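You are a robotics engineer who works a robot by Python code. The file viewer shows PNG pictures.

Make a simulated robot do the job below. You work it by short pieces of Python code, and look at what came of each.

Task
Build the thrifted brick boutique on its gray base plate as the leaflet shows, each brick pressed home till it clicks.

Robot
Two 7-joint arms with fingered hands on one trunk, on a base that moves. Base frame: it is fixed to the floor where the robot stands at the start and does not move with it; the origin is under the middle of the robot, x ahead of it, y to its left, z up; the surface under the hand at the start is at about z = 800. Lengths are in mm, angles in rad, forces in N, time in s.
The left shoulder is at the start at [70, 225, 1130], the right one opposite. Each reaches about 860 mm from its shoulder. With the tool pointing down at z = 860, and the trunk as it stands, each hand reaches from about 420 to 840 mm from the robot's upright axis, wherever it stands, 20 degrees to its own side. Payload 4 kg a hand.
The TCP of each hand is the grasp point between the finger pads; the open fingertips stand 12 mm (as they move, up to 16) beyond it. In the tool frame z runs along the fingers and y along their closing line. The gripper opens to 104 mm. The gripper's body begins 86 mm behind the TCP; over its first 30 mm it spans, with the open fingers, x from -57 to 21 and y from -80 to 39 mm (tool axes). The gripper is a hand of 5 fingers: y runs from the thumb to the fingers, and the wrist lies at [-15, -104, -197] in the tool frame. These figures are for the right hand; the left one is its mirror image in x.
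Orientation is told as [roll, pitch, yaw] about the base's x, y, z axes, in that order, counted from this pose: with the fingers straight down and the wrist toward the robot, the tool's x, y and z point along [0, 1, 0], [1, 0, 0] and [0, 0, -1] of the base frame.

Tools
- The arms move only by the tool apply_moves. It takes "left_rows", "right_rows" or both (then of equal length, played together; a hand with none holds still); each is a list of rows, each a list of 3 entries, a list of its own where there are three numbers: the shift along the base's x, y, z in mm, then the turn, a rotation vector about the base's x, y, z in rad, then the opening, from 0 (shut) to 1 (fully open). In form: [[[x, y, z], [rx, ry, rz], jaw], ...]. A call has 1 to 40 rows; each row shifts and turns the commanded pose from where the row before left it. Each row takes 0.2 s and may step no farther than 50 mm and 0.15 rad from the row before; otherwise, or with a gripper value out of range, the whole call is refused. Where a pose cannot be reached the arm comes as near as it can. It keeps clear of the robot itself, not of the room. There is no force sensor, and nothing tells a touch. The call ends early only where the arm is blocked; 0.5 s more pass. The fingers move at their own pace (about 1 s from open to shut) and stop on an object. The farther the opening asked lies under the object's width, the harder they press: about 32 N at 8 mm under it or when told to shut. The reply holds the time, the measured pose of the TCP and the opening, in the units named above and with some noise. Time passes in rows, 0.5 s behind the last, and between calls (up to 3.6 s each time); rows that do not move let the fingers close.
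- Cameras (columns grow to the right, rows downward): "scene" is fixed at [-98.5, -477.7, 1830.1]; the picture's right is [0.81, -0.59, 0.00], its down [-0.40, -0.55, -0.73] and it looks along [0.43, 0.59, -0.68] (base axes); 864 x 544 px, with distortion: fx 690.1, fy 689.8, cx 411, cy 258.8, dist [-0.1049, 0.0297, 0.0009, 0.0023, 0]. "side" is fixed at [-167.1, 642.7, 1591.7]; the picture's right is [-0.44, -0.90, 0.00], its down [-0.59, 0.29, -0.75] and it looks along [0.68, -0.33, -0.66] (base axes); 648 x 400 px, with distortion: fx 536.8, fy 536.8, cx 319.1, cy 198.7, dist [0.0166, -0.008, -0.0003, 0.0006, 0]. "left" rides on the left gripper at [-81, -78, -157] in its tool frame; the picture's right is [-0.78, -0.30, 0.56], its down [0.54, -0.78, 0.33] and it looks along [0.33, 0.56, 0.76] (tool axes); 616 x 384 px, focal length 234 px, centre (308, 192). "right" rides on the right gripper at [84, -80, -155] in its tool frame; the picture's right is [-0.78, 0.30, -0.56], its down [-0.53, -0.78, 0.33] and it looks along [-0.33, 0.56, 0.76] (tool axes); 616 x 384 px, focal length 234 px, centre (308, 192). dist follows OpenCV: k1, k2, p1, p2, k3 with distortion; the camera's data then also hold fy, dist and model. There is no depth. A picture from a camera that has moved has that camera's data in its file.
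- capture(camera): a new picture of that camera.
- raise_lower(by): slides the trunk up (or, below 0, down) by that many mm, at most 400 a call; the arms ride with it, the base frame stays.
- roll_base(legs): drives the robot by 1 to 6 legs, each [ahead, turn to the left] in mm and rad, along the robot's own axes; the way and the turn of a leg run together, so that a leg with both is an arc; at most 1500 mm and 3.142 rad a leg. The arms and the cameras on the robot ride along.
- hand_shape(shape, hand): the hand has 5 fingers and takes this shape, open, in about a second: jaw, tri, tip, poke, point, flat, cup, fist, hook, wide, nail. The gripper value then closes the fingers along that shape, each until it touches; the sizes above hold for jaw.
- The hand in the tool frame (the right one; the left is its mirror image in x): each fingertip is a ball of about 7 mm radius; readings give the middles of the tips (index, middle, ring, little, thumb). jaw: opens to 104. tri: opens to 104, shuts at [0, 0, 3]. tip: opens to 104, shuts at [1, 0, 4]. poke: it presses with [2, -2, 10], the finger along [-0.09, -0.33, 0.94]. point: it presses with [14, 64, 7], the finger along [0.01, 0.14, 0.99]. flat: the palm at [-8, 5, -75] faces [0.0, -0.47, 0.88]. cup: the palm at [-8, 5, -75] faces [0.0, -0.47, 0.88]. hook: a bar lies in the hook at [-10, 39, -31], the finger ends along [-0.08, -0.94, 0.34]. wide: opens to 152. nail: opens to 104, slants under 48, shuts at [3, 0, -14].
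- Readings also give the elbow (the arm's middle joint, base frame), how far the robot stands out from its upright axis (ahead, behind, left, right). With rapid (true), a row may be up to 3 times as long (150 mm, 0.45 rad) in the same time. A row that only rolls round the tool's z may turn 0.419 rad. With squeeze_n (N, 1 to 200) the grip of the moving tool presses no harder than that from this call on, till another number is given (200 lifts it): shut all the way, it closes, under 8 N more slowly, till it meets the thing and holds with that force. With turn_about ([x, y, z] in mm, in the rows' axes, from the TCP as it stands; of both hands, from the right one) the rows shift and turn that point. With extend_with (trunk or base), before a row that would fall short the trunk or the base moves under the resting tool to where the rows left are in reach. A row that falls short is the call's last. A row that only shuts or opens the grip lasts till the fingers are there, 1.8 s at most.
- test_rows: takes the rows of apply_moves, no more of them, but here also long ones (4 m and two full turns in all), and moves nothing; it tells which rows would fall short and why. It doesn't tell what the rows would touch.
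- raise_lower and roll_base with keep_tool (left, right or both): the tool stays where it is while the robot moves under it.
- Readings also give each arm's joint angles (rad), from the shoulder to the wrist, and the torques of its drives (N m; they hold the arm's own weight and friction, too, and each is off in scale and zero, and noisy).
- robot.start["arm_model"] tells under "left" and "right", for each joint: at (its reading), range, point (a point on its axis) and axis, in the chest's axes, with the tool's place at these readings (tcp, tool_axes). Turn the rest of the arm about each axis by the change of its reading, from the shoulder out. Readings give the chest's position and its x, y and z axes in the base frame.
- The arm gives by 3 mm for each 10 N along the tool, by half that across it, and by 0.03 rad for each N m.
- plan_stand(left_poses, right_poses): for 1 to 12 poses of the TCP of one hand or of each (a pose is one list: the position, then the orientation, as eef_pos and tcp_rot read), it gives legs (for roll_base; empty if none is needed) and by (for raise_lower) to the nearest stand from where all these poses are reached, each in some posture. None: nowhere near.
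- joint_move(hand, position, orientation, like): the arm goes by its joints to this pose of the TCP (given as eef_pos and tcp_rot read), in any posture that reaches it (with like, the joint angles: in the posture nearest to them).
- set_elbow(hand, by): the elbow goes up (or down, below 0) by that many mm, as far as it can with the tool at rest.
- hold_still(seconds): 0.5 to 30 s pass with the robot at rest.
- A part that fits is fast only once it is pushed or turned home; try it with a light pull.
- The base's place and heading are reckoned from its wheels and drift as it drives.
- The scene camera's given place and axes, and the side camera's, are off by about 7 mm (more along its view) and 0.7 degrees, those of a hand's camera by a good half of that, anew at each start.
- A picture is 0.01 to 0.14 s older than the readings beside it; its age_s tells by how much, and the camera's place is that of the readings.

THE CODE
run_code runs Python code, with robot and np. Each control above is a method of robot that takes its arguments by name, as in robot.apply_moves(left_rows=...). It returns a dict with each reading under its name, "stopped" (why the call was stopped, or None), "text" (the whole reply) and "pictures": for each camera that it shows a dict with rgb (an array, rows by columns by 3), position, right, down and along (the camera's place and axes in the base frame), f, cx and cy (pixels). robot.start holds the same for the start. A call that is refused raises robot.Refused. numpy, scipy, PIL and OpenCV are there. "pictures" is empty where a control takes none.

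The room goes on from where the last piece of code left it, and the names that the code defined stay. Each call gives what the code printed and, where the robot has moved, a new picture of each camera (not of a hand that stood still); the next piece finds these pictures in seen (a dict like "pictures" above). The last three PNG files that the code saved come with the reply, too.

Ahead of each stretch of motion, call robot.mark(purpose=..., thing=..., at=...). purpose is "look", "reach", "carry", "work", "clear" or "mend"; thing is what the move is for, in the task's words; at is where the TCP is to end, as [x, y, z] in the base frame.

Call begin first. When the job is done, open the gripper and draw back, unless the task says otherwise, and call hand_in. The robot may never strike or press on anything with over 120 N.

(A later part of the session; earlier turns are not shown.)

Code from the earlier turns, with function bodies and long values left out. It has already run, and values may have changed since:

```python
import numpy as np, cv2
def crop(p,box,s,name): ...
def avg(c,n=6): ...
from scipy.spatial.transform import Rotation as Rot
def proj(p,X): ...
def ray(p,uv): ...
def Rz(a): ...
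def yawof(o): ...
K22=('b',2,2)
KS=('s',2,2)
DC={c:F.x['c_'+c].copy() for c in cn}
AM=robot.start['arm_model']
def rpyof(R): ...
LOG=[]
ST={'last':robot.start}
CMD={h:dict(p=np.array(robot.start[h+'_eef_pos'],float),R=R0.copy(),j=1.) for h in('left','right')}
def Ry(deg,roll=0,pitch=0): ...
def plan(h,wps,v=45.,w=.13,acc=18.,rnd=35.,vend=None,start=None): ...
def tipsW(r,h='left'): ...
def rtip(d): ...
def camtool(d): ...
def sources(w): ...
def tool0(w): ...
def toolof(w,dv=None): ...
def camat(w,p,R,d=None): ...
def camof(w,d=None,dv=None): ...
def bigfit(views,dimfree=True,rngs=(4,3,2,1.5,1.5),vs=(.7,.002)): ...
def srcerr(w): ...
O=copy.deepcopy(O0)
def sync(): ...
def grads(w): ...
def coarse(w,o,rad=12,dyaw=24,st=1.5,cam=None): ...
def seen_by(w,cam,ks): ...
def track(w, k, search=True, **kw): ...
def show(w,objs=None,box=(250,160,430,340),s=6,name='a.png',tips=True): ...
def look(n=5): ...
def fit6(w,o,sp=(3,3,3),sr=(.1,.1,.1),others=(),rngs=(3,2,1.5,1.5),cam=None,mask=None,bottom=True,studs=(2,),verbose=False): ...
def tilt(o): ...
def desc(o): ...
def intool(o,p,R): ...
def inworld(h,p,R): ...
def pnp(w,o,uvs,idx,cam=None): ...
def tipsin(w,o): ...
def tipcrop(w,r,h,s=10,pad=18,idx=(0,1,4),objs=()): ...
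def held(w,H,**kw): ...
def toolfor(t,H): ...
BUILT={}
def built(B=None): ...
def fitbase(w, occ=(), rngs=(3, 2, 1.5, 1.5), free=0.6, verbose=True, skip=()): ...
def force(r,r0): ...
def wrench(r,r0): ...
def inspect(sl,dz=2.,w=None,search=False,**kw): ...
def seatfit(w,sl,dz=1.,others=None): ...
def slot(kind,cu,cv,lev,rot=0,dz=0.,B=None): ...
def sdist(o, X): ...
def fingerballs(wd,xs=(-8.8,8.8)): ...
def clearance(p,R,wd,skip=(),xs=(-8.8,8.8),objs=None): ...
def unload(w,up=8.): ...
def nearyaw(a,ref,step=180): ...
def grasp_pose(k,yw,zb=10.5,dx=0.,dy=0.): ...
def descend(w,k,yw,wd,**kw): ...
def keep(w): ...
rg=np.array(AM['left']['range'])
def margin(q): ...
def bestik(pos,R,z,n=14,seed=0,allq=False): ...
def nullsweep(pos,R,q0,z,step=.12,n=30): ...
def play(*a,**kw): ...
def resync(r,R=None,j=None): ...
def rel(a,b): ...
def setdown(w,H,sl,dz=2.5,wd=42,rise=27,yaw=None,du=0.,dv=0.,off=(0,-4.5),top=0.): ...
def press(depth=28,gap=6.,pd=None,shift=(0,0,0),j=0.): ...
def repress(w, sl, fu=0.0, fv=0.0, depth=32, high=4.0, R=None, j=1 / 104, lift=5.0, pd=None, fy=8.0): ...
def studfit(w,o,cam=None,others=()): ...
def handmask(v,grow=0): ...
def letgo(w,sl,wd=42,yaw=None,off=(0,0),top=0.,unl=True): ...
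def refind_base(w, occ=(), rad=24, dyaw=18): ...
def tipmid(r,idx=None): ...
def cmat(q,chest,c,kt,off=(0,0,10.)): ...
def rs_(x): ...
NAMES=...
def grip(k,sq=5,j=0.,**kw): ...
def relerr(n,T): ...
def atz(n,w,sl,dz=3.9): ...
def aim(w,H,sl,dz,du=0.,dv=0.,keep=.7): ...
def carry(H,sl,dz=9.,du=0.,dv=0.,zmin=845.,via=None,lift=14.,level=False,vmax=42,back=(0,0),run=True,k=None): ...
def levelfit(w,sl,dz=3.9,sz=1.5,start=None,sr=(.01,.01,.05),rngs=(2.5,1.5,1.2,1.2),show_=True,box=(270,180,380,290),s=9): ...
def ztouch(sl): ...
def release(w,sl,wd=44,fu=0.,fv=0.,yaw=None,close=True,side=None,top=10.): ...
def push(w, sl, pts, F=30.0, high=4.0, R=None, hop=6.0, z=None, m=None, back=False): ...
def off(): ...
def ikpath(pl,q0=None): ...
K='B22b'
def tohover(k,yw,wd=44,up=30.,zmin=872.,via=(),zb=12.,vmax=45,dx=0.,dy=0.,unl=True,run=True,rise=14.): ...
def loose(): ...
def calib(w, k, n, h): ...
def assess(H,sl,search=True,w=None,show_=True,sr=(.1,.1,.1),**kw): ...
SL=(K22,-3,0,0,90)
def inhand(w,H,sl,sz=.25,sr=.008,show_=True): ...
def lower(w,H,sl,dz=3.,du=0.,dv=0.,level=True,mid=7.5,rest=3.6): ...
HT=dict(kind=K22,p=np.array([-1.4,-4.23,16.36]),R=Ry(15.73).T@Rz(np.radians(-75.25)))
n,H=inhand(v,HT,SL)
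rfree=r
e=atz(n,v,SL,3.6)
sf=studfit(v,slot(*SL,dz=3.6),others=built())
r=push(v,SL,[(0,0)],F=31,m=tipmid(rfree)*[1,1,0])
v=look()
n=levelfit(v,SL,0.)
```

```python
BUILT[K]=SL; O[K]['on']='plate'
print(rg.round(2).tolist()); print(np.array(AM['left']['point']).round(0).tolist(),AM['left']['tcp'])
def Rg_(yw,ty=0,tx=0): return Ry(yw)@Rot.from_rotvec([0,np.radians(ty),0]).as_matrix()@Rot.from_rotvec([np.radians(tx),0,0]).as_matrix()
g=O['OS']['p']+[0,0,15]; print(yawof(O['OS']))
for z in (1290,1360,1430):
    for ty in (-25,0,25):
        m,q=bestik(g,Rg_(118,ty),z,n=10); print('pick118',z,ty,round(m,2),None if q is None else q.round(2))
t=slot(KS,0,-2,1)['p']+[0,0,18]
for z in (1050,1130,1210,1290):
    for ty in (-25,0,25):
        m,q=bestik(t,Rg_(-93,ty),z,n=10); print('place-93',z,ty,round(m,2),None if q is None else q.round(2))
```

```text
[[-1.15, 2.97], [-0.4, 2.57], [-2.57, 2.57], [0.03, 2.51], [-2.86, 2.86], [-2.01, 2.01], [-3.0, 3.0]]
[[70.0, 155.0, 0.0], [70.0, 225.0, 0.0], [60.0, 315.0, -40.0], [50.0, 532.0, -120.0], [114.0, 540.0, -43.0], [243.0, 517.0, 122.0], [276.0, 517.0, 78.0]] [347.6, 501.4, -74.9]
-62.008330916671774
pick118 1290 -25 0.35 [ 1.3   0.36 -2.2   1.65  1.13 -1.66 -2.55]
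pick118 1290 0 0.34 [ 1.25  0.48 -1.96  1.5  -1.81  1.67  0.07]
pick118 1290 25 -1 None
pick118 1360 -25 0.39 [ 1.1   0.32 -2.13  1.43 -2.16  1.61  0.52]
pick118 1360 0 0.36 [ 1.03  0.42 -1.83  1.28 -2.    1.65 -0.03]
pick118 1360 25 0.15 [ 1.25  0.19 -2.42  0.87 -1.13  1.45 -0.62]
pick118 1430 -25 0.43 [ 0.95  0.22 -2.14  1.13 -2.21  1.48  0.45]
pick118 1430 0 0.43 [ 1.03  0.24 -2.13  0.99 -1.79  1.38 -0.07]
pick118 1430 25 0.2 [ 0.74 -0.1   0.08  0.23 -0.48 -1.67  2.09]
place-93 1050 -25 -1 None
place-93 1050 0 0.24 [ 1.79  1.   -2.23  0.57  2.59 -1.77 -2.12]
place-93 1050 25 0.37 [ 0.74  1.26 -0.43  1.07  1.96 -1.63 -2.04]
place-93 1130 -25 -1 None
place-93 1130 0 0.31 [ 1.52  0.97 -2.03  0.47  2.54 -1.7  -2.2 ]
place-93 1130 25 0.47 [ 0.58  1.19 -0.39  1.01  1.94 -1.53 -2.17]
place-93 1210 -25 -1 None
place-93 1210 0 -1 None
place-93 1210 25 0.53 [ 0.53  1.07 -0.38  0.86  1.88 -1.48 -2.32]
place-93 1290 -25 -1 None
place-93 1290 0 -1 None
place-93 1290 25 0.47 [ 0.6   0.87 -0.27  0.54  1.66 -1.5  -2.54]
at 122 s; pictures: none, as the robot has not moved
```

```python
K='OS'; YW=yawof(O[K])+90
r=tohover(K,YW,wd=80,up=32)
r=robot.hand_shape(shape='nail',hand='left'); ST['last']=r; CMD['left']['j']=1.; print(r['left_fingertips'],r['left_gripper_width'])
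c=CMD['left']; r=play(plan('left',[(c['p']+[0,0,-8],None,43/104)],v=4,acc=4,vend=3))
v=look(); track(v,K); show(v,loose(),box=(220,130,420,330),s=5)
```

```text
rows 16 clear {'G1': 4.5} (True, np.float64(0.43), array([ 0.04,  0.52, -0.52,  2.07, -0.11, -1.53,  1.12]))
every row is in reach
t 126.0 stop None | pos [439.2 225.5 858. ] err [-0.42 -2.14 -0.05] fk err [-0.4  -0.67  1.16] rot err [0.002 0.004 0.006] w 82.9 chest [-0.4, 0.6, 1291.0]
   q [0.051, 0.52, -0.536, 2.075, -0.11, -1.548, 1.129] tips [[-0.3, 46.7, 4.0], [8.6, -3.8, -47.4], [25.5, -6.5, -54.6], [36.2, -8.1, -62.0], [0.8, -47.7, 3.6]]
[[0.6, 57.0, 2.0], [8.6, -3.8, -47.4], [25.5, -6.5, -54.6], [36.2, -8.1, -62.0], [0.6, -60.1, 2.0]] 92.2
t 127.9 stop None | pos [439.5 227.1 850.5] err [-0.12 -0.54  0.45] fk err [-1.4  -0.44  1.19] rot err [0.    0.004 0.006] w 54.6 chest [-0.4, 0.6, 1291.0]
   q [0.04, 0.518, -0.539, 2.058, -0.12, -1.525, 1.138] tips [[-1.7, 30.3, -13.3], [8.6, -3.8, -47.4], [25.5, -6.5, -54.6], [36.2, -8.1, -62.0], [-1.0, -35.5, -5.4]]
n 2172 mad 0.206
OS moved [0.03 0.14] 0.15 now [439.95 227.19 810.35] -61.85 dv [-0.171  0.204 -0.071  0.003 -0.002  0.   ]
  mads {'Y': 0.19, 'W3': 0.23, 'W4': 0.32, 'B24a': 0.19, 'B24b': 0.19, 'B28': 0.19, 'G1': 0.25, 'RP': 0.17, 'RS1': 0.25, 'RS2': 0.27, 'OS': 0.1}
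at 128 s; pictures: scene, right, left, side, a.png
```

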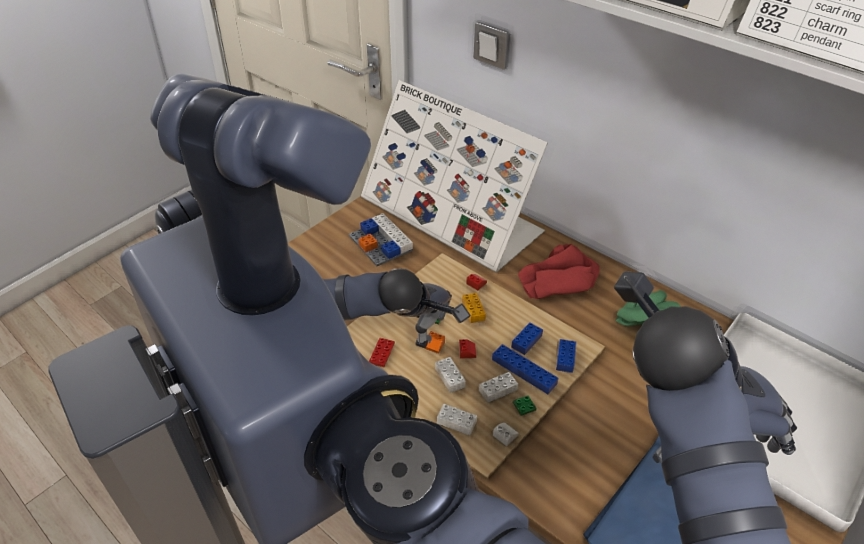

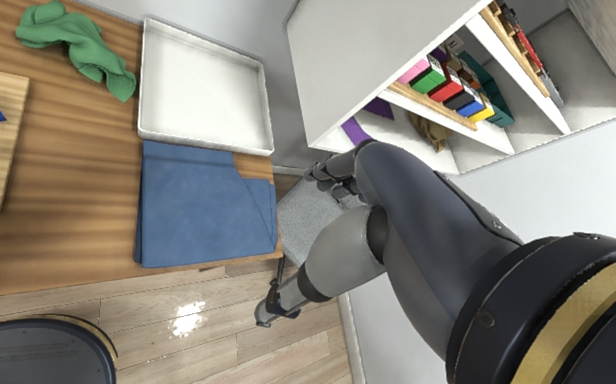

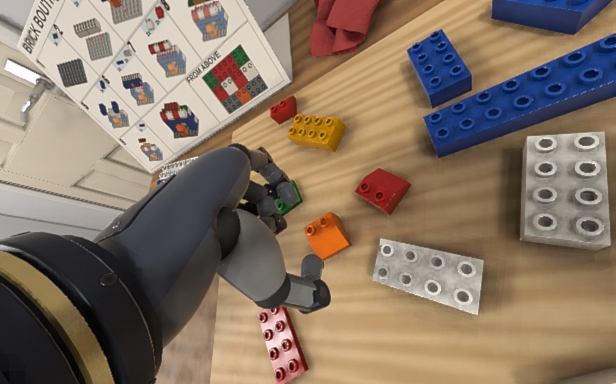

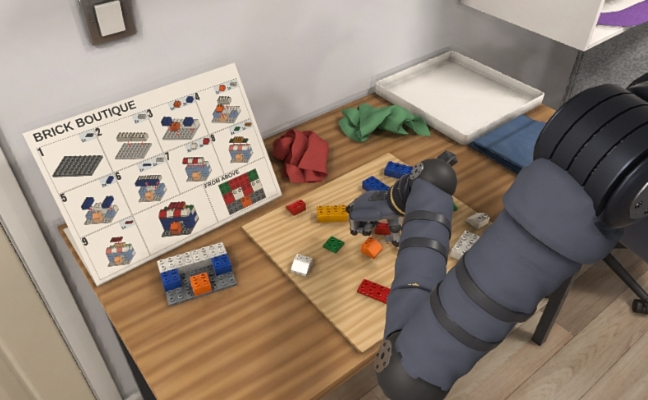

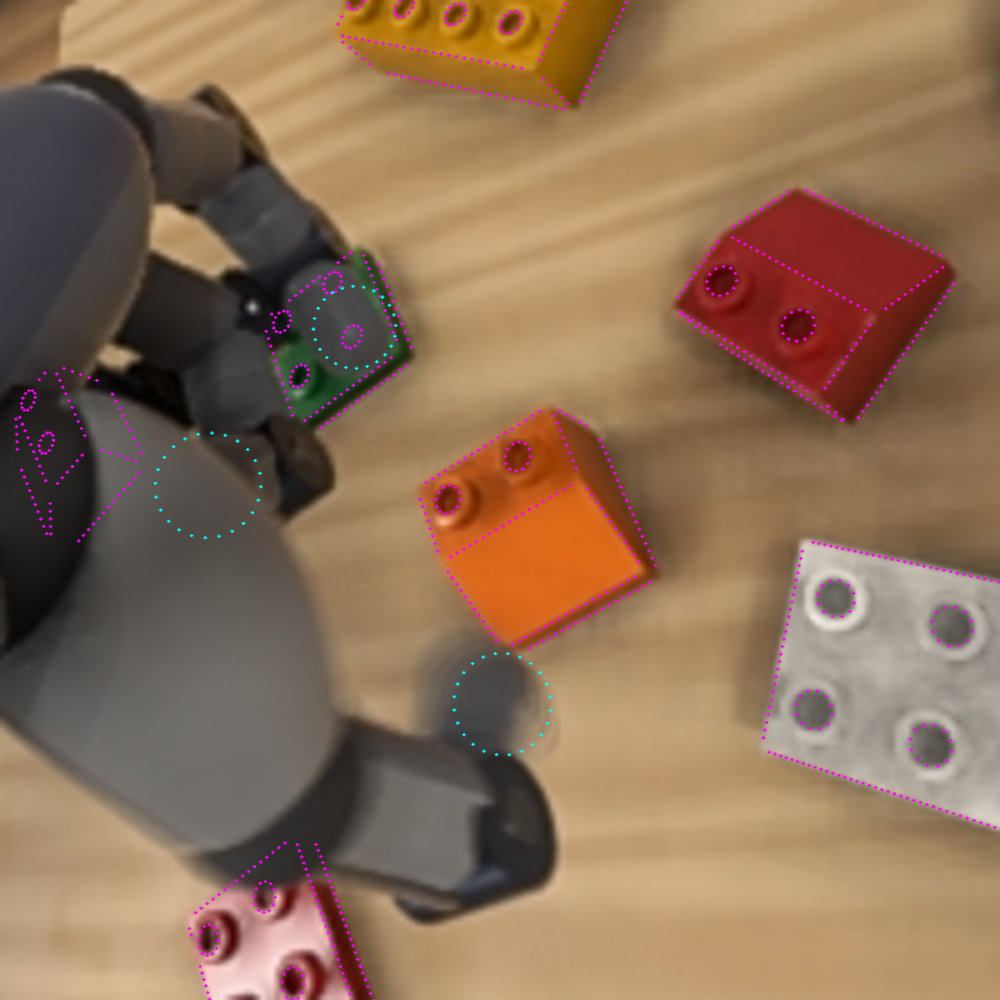

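```python
rr=robot.capture(camera='left'); print(rr['text'][:900]); print(list(rr.keys()))
v=look(); crop(v,(220,130,380,330),5,'a.png')
s_=avg('scene',4); d_=avg('side',4); crop(s_,(385,275,485,365),9,'b.png'); crop(d_,(325,175,425,275),9,'c.png')
```

```text
taken
['stopped', 'text', 'taken', 'pictures']
at 128 s; pictures: a.png, b.png, c.png
```

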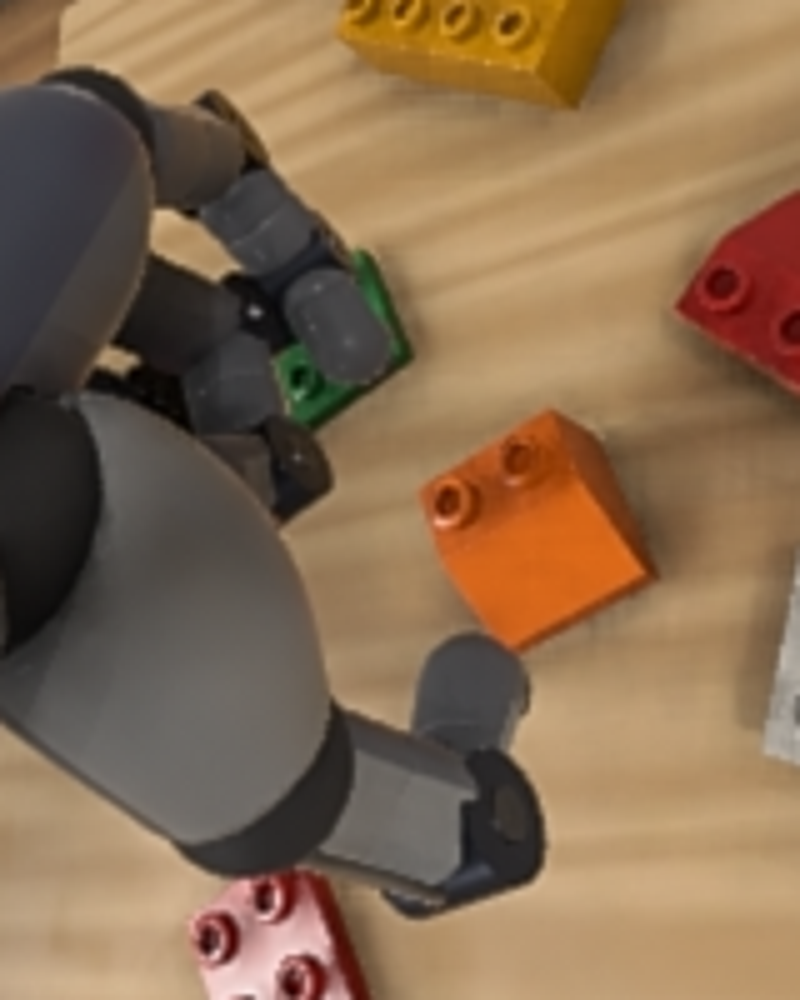

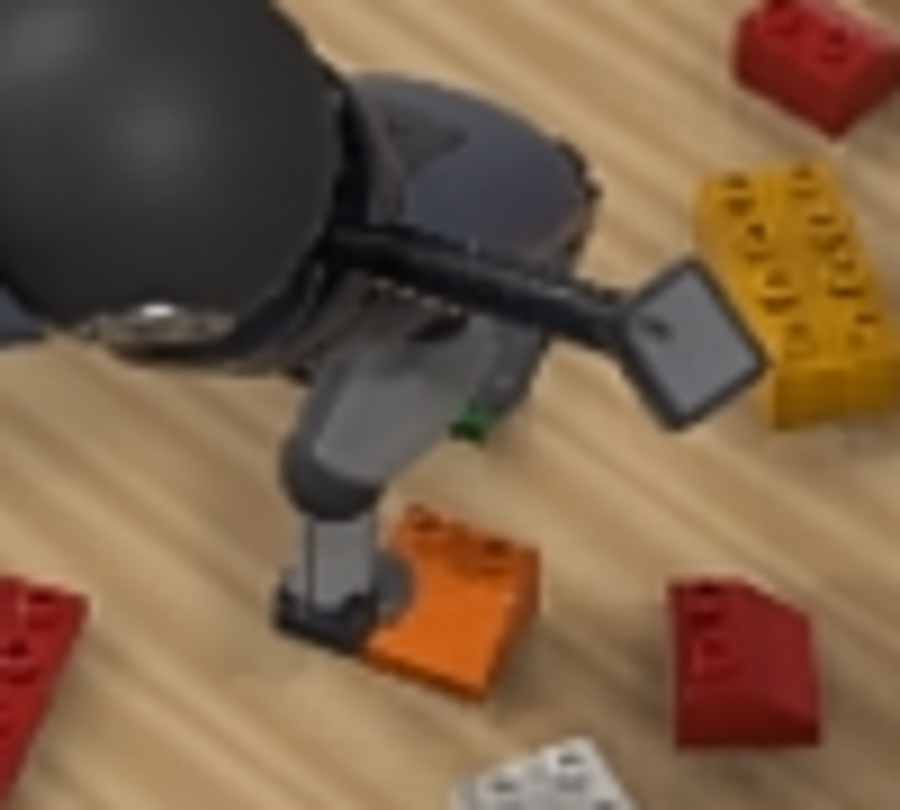

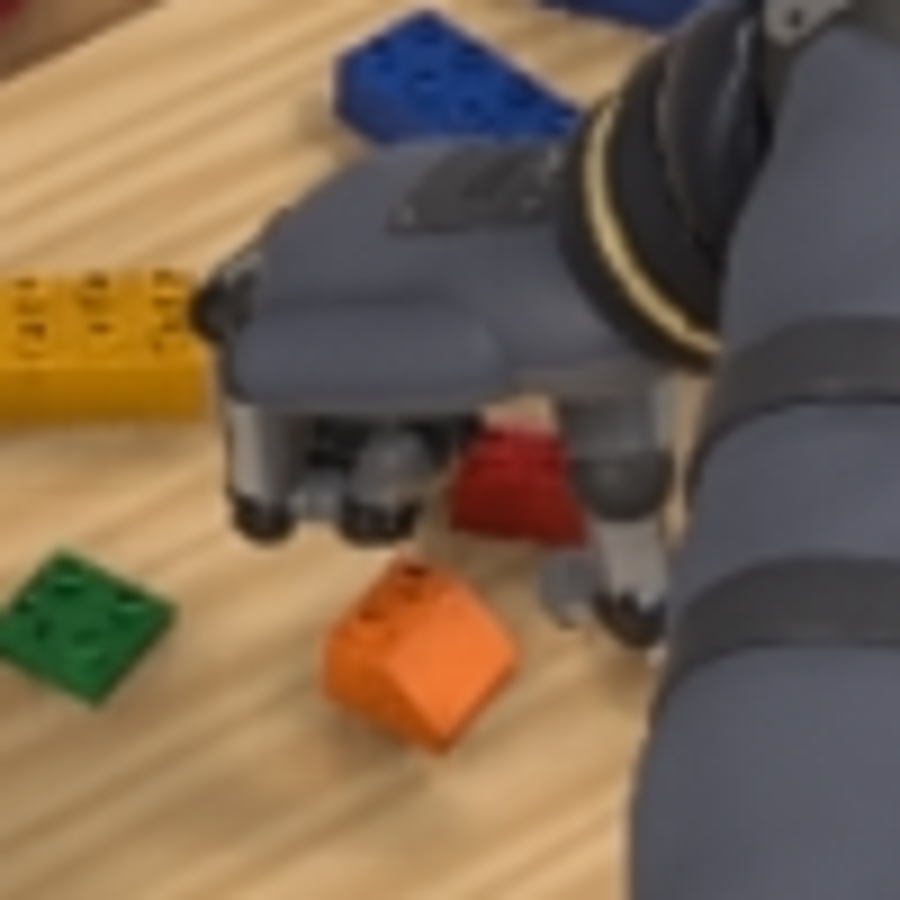

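```python
c=camtool(DC['left']); c=dict(v,**{k:c[k] for k in('position','right','down','along')})
for uv in((315,268),(289,197)):
    d=ray(c,np.array([uv],float)); d=np.ravel(d); print([(c['position']+d*((x-c['position'][0])/d[0])).round(1).tolist() for x in(-2,1)])
track(v,K,search=False)
g,R=grasp_pose(K,YW,zb=0); g[2]=810.35+11.5-14; p,_=toolof(v); g=g-(p-v['cmd']['p'])*.6
r=play(plan('left',[(np.r_[g[:2],g[2]+30],R,None),(g,None,None)],v=16,acc=8,rnd=6,vend=3))
v=look(); track(v,K,rad=3,dyaw=6); print(tipsin(v,O[K])); show(v,loose(),box=(220,130,420,330),s=5)
```

```text
[[-2.0, -34.9, -13.3], [1.0, -33.1, -7.8]]
[[-2.0, 26.3, -17.4], [1.0, 30.4, -12.0]]
n 2177 mad 0.205
OS moved [-0.04 -0.03] -0.05 now [439.91 227.16 810.35] -61.91 dv [ 0.09   0.213 -0.24   0.003 -0.002 -0.   ]
  mads {'Y': 0.19, 'W3': 0.21, 'W4': 0.29, 'B24a': 0.2, 'B24b': 0.2, 'B28': 0.18, 'G1': 0.19, 'RP': 0.15, 'RS1': 0.24, 'RS2': 0.29, 'OS': 0.14}
t 129.6 stop None | pos [440.6 226.7 809.6] err [ 0.59 -0.85  1.95] fk err [-0.54 -1.    2.37] rot err [0.    0.004 0.006] w 43.2 chest [-0.5, 0.6, 1291.0]
   q [0.012, 0.496, -0.559, 1.944, -0.166, -1.403, 1.171] tips [[-1.1, 28.6, -14.4], [8.6, -3.8, -47.4], [24.4, -7.0, -56.1], [37.5, -7.8, -62.3], [-0.6, -29.9, -15.0]]
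n 1944 mad 0.203
OS moved [-0.    0.06] 0.24 now [439.9  227.22 810.35] -61.66 dv [-0.298  0.146 -0.184  0.002 -0.003  0.   ]
  mads {'Y': 0.16, 'W3': 0.26, 'W4': 0.31, 'B24a': 0.21, 'B28': 0.2, 'RP': 0.14, 'RS1': 0.24, 'RS2': 0.22, 'OS': 0.12}
[[1.9, 28.6, 13.5], [-7.8, -3.8, 46.5], [1.4, -29.9, 14.1]]
at 130 s; pictures: scene, left, side, a.png
```

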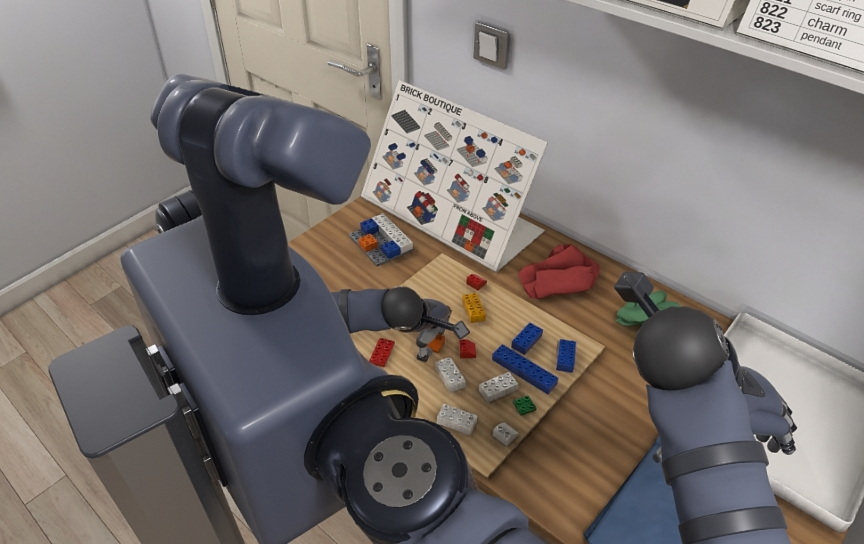

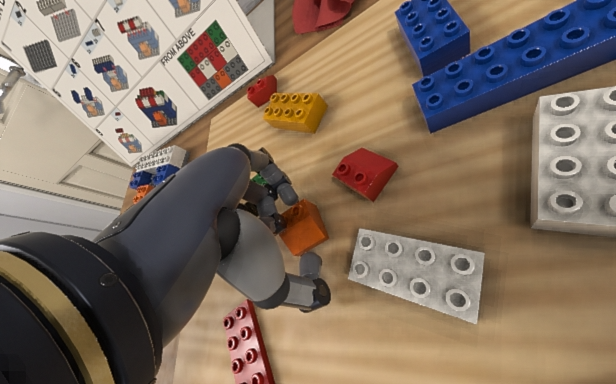

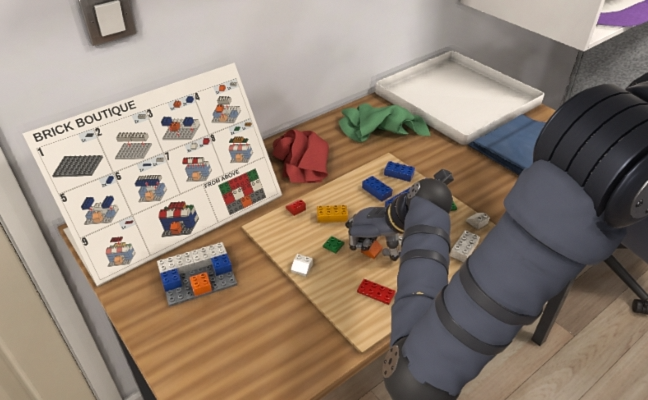

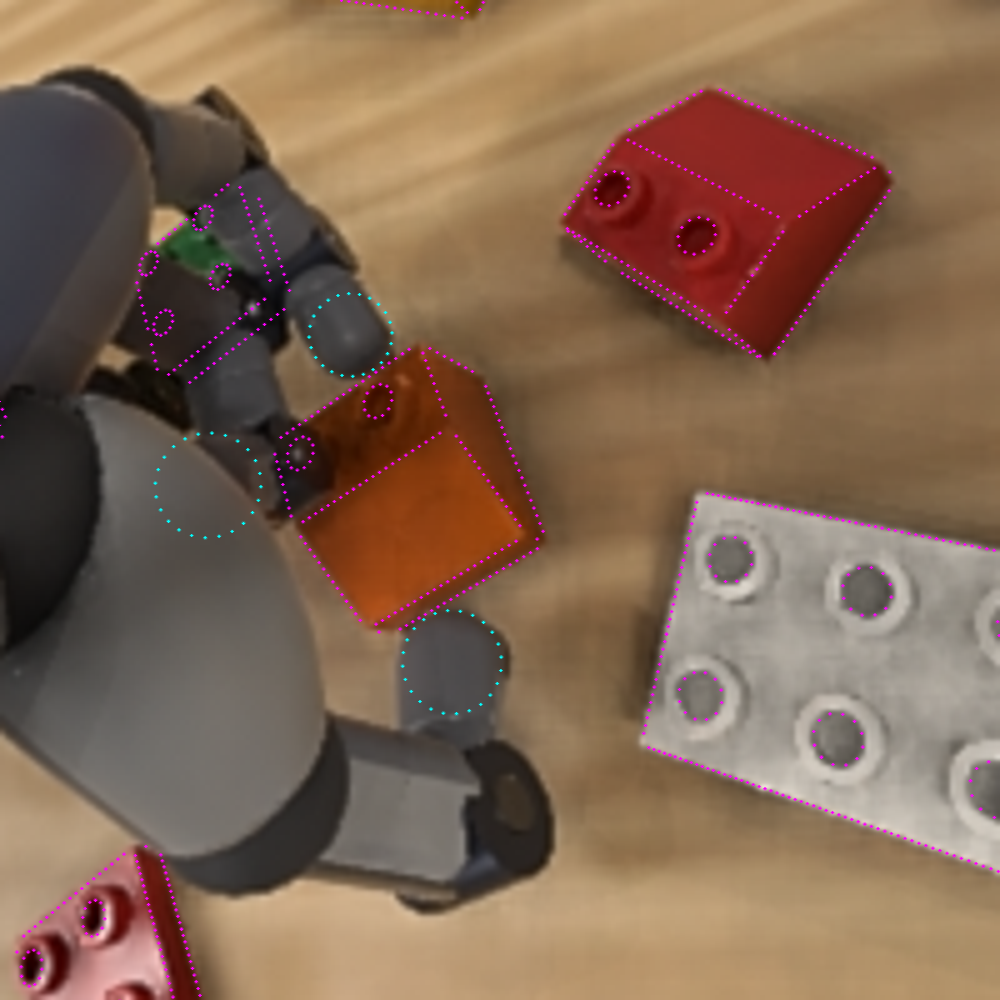

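```python
r1=LOG[-2][1]; r2=LOG[-1][1]; print(force(r2,r1).round(2),wrench(r2,r1).round(2)); print(r1['left_joint torques'],r2['left_joint torques']); print(srcerr(v))
for i in range(len(LOG)-20,len(LOG)):
    c,r=LOG[i]
    if i>0 and abs(r['left_eef_pos'][2]-826)<2 and r['left_eef_pos'][1]<400 and r['left_gripper_width']>40: print(r['t'],force(r,LOG[i-1][1]).round(2),r['left_joint torques'],LOG[i-1][1]['left_joint torques'])
v=look(8); crop(v,(250,150,350,320),6,'a.png')
s_=avg('scene',8); d_=avg('side',8); crop(s_,(400,305,470,375),14,'b.png'); crop(d_,(335,205,415,275),13,'c.png')
```

```text
[1.85 0.44 1.15] [4.67 0.78 2.09 0.92 0.26]
[8.28, 4.11, 4.61, 5.33, -0.58, 0.39, 0.13] [5.97, 3.56, 3.78, 5.03, -0.47, 0.22, 0.14]
[[ 0.3  0.1  0.1 -1.8  3.5  0.6]
 [-0.8 -0.   0.6 -0.9  1.9 -2. ]
 [ 1.4 -0.5 -0.2 -4.   2.8  0.5]
 [-0.3  1.  -1.8 -2.1 -0.1 -5.9]]
94.7 [ 1.76  0.31 -1.45] [6.08, 5.32, 4.55, 5.51, -0.78, 0.22, 0.15] [6.95, 5.61, 5.05, 5.04, -0.64, 0.37, 0.07]
110.6 [ 0.48  0.13 -0.99] [3.54, 3.06, 2.85, 6.07, -0.74, 0.37, 0.15] [3.6, 2.92, 3.39, 5.71, -0.64, 0.3, 0.15]
at 130 s; pictures: a.png, b.png, c.png
```

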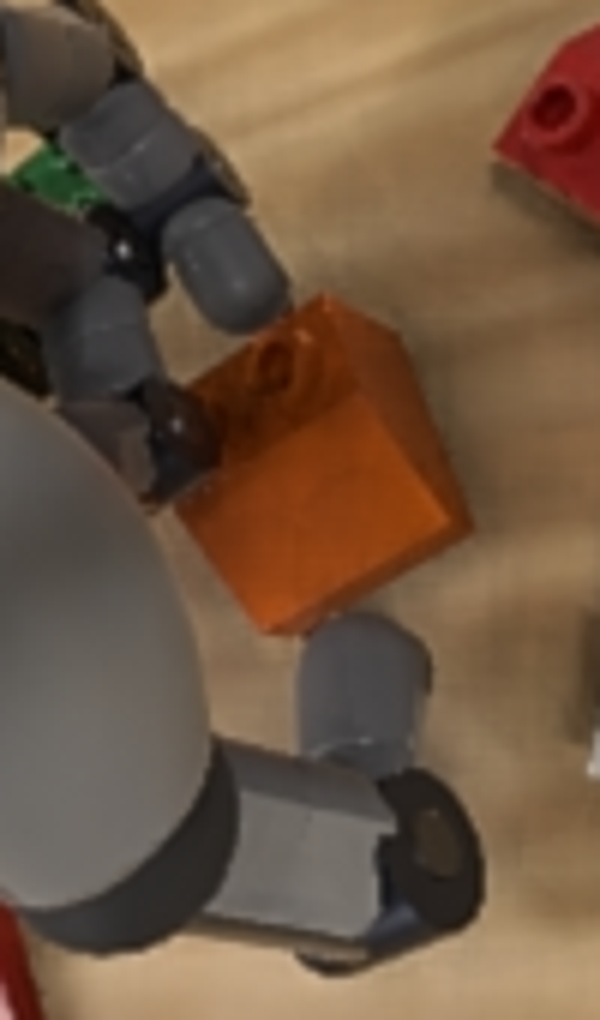

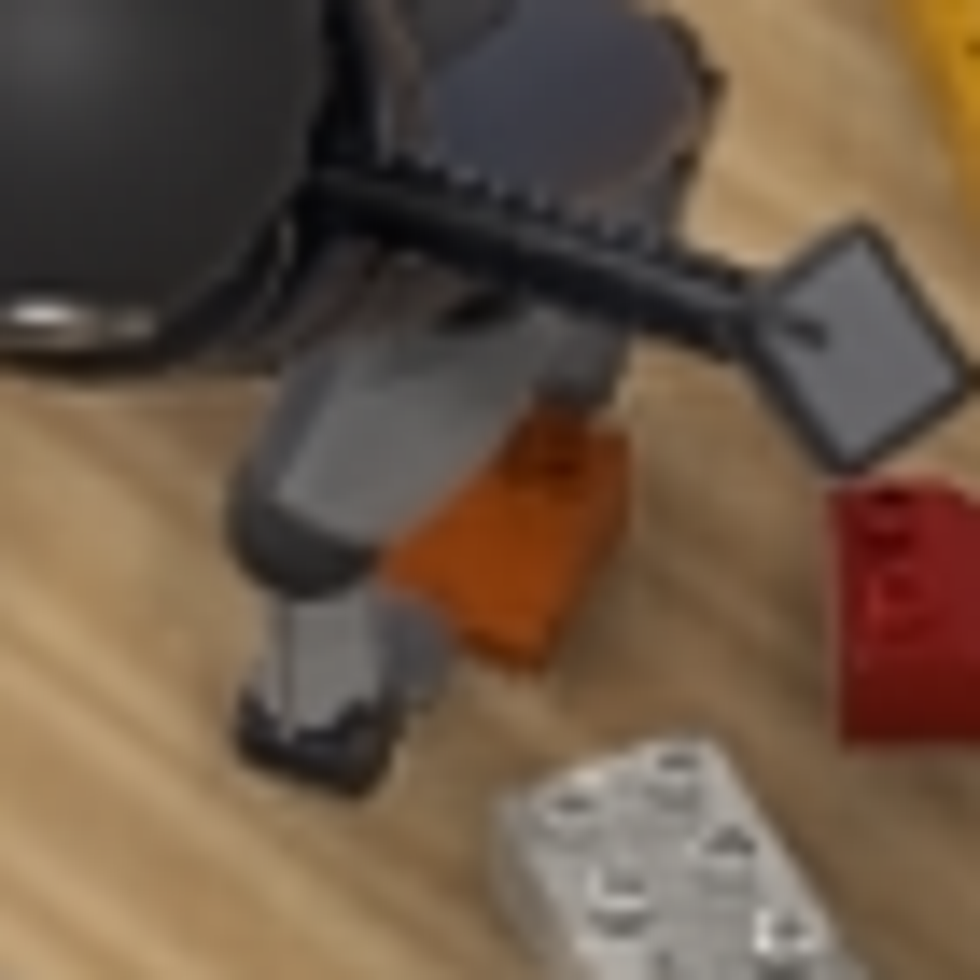

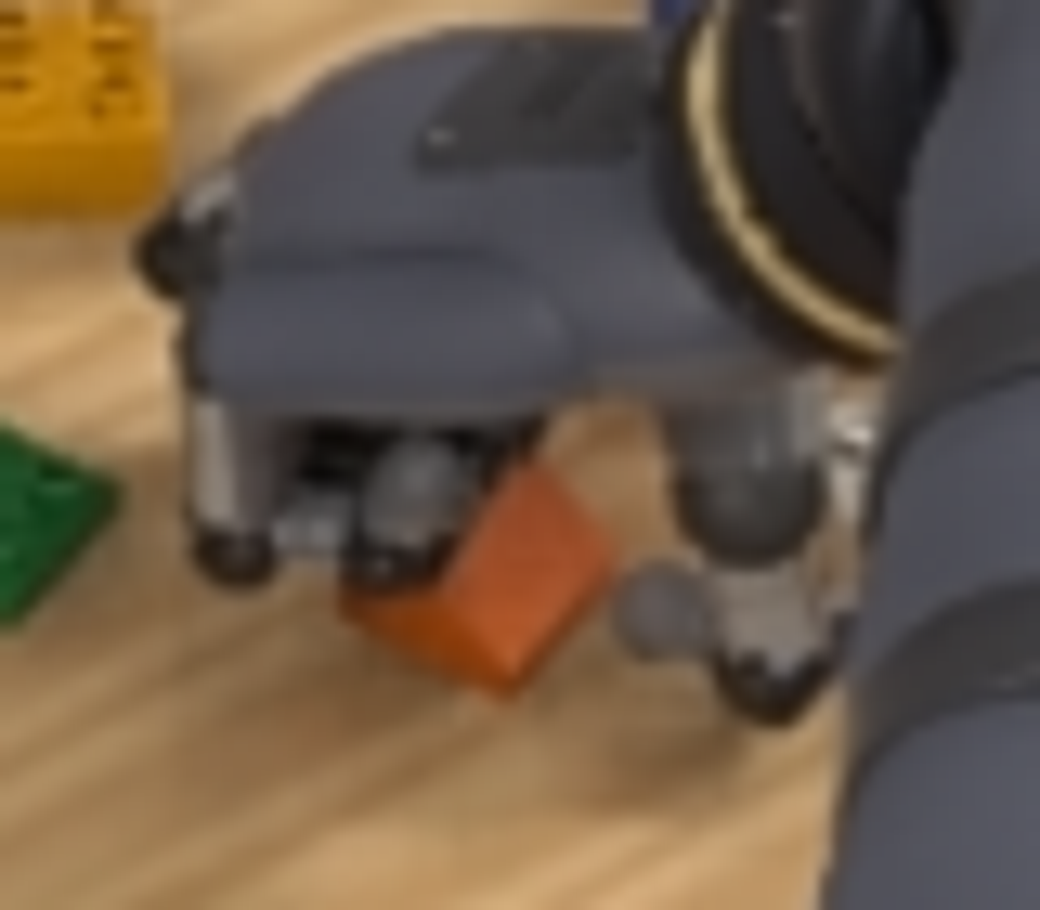

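```python
c=camtool(DC['left']); c=dict(v,**{k:c[k] for k in('position','right','down','along')})
def onx(uv,xs):
    d=np.ravel(ray(c,np.array([uv],float))); return [(c['position']+d*((x-c['position'][0])/d[0])).round(1).tolist() for x in xs]
print('mid knuckle',onx((280,222.5),(0,2,5,9)))
print('mid PIP',onx((270.5,191.5),(0,2,5,9)))
print('thumb knuckle side',onx((322,291),(-12,-9,-6,0)))
p,R=toolof(v); cs=camof(s_|{'name':'scene'}); cd=camof(d_|{'name':'side'}); ch=camof(v)
def tri2(obs):
    A=np.zeros((3,3)); b=np.zeros(3)
    for cam,uv in obs:
        d=np.ravel(ray(cam,np.array([uv],float))); d/=np.linalg.norm(d); M=np.eye(3)-np.outer(d,d); A+=M; b+=M@cam['position']
    return np.linalg.solve(A,b)
X=tri2([(cs,(400+365/14,305+765/14)),(ch,(250+438/6,150+845/6))]); print('thumb hinge',((X-p)@R).round(1),X[2]-810.35)
X=tri2([(cd,(335+660/13,205+612/13)),(ch,(250+365/6,150+670/6))]); print('thumb tip',((X-p)@R).round(1),X[2]-810.35)
for x in (np.array([0,-48,-18.]),np.array([9,-48,-18.]),np.array([9,12,-33.]),np.array([25,10,-40])): print(x,(proj(cd,p+R@x)[0]-[335,205])*13,(proj(ch,p+R@x)[0]-[250,150])*6)
```

```text
mid knuckle [[0.0, -2.9, -37.2], [2.0, -0.9, -34.2], [5.0, 2.1, -29.7], [9.0, 6.0, -23.7]]
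mid PIP [[0.0, 24.5, -38.5], [2.0, 27.2, -35.5], [5.0, 31.2, -31.0], [9.0, 36.5, -25.1]]
thumb knuckle side [[-12.0, -54.8, -32.5], [-9.0, -53.6, -27.0], [-6.0, -52.4, -21.5], [0.0, -50.0, -10.5]]
thumb hinge [ -5.5 -52.1 -17. ] 16.405962205394076
thumb tip [ -1.1 -30.6 -14.3] 13.640559114523967
[  0. -48. -18.] [756.16  645.995] [390.788 826.896]
[  9. -48. -18.] [725.424 682.786] [327.158 859.27 ]
[  9.  12. -33.] [383.246 440.232] [121.775 378.154]
[ 25  10 -40] [339.252 475.75 ] [ -4.384 441.126]
at 130 s; pictures: none, as the robot has not moved
```

```python
robot.mark(purpose='reach',thing=NAMES[K],at=[440.,227.,821.])
c=CMD['left']; r=play(plan('left',[(np.r_[c['p'][:2],846],None,None)],v=20,acc=12,vend=8),quiet=True)
r=robot.hand_shape(shape='tip',hand='left'); ST['last']=r; CMD['left']['j']=1.
c=CMD['left']; g,R=grasp_pose(K,YW,zb=7.0,dx=.5); g=g-np.array([0,-.5,0.3])
r=play([(c['p'],c['R'],44/104)]+plan('left',[(np.r_[g[:2],838],R,44/104),(g,None,44/104)],v=12,acc=6,rnd=3,vend=2,start=dict(c,j=44/104)))
v=look(); track(v,K,rad=3,dyaw=6); print(tipsin(v,O[K]),force(r,r1).round(1)); show(v,loose(),box=(240,160,400,320),s=6)
```

```text
t 134.2 stop None | pos [439.7 226.7 821.1] err [ 0.03 -1.46  0.05] fk err [-1.53 -1.19  1.1 ] rot err [0.002 0.004 0.006] w 44.1 chest [-0.5, 0.6, 1291.1]
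   q [0.019, 0.508, -0.557, 1.981, -0.15, -1.44, 1.166] tips [[0.3, 28.6, 4.2], [8.6, -3.8, -47.4], [24.4, -7.0, -56.1], [37.5, -7.8, -62.3], [-0.5, -30.8, 3.4]]
n 1999 mad 0.197
OS moved [ 0.04 -0.07] -0.03 now [439.94 227.16 810.35] -61.69 dv [-0.165  1.022 -0.045  0.002 -0.003  0.   ]
  mads {'Y': 0.14, 'W3': 0.26, 'W4': 0.32, 'B24a': 0.19, 'B28': 0.19, 'RP': 0.12, 'RS1': 0.26, 'RS2': 0.23, 'OS': 0.13}
[[-1.1, 28.1, 7.0], [-9.2, -4.3, 58.6], [-0.2, -31.3, 7.8]] [1.1 0.5 0.4]
at 134 s; pictures: scene, left, side, a.png
```

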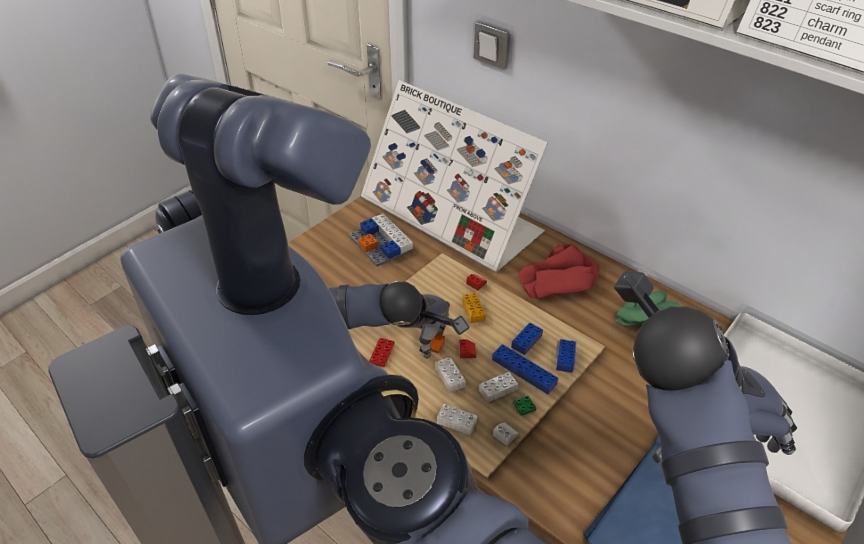

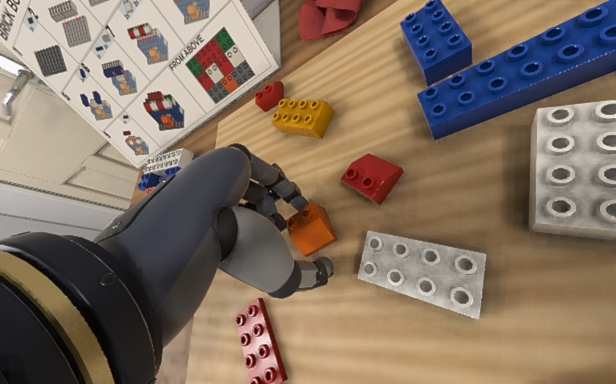

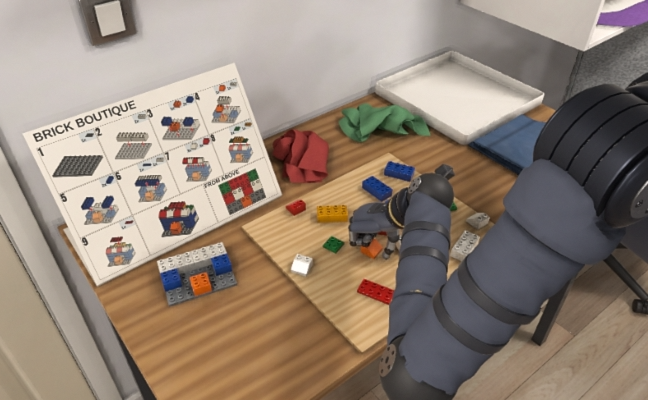

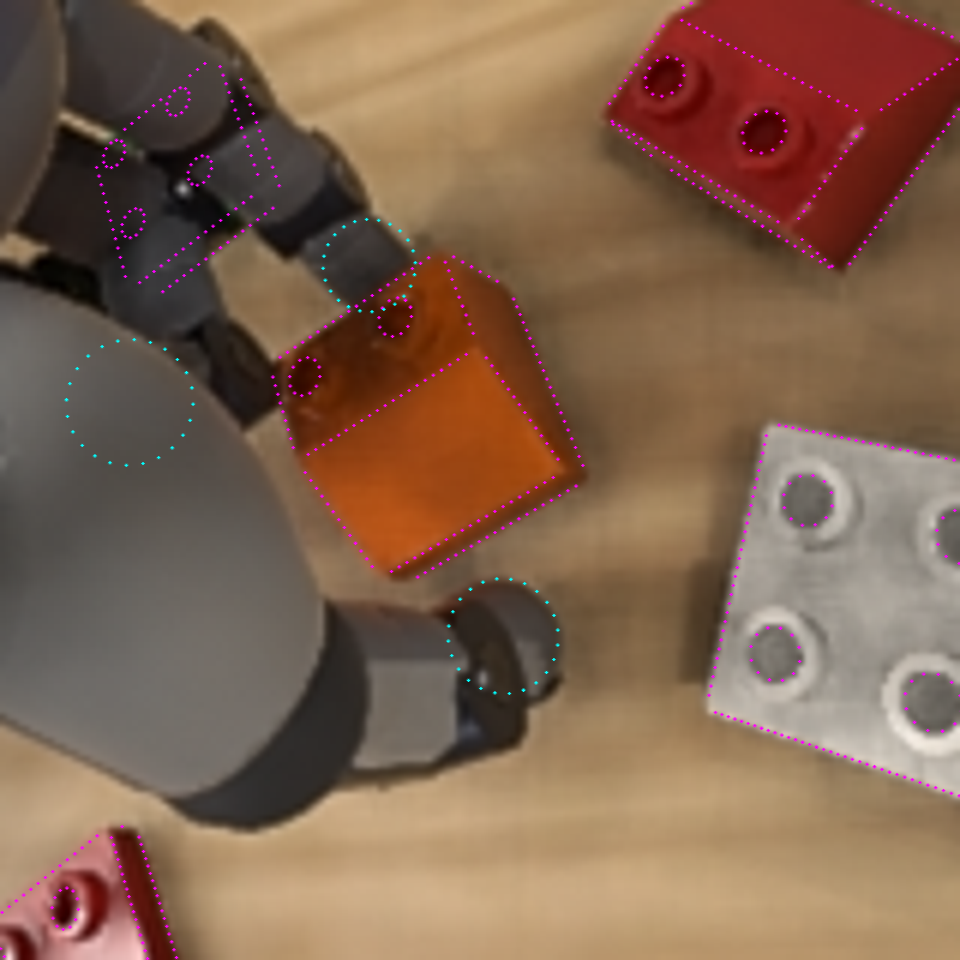

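```python
v,n,H=grip(K,sq=4); print(force(ST['last'],r1).round(1))
s_=avg('scene',6); d_=avg('side',6); crop(s_,(400,305,470,375),12,'b.png'); crop(d_,(335,205,415,275),11,'c.png')
```

```text
t 135.7 stop None | pos [439.3 226.4 821.3] err [-0.37 -1.76  0.25] fk err [-1.92 -1.57  0.91] rot err [0.002 0.005 0.006] w 26.1 chest [-0.6, 0.5, 1291.1]
   q [0.019, 0.508, -0.557, 1.981, -0.148, -1.44, 1.164] tips [[0.2, 20.2, 3.1], [7.6, -2.9, -51.6], [24.2, -6.6, -59.5], [35.5, -7.7, -65.7], [0.8, -22.4, 2.9]]
held p [436.72 225.77 810.29] yaw -62.40 tilt [-0.56 -0.63] sd [0.32 0.4  0.57 0.92 0.54 0.42] mad 0.10 n 107
   in tool [-0.37 -2.48 11.34] tips in brick [[-0.7, 22.6, 8.5], [-7.1, -1.1, 63.0], [-0.8, -20.0, 8.3]]
[1.7 0.3 0.8]
at 136 s; pictures: scene, left, side, a.png, b.png, c.png
```

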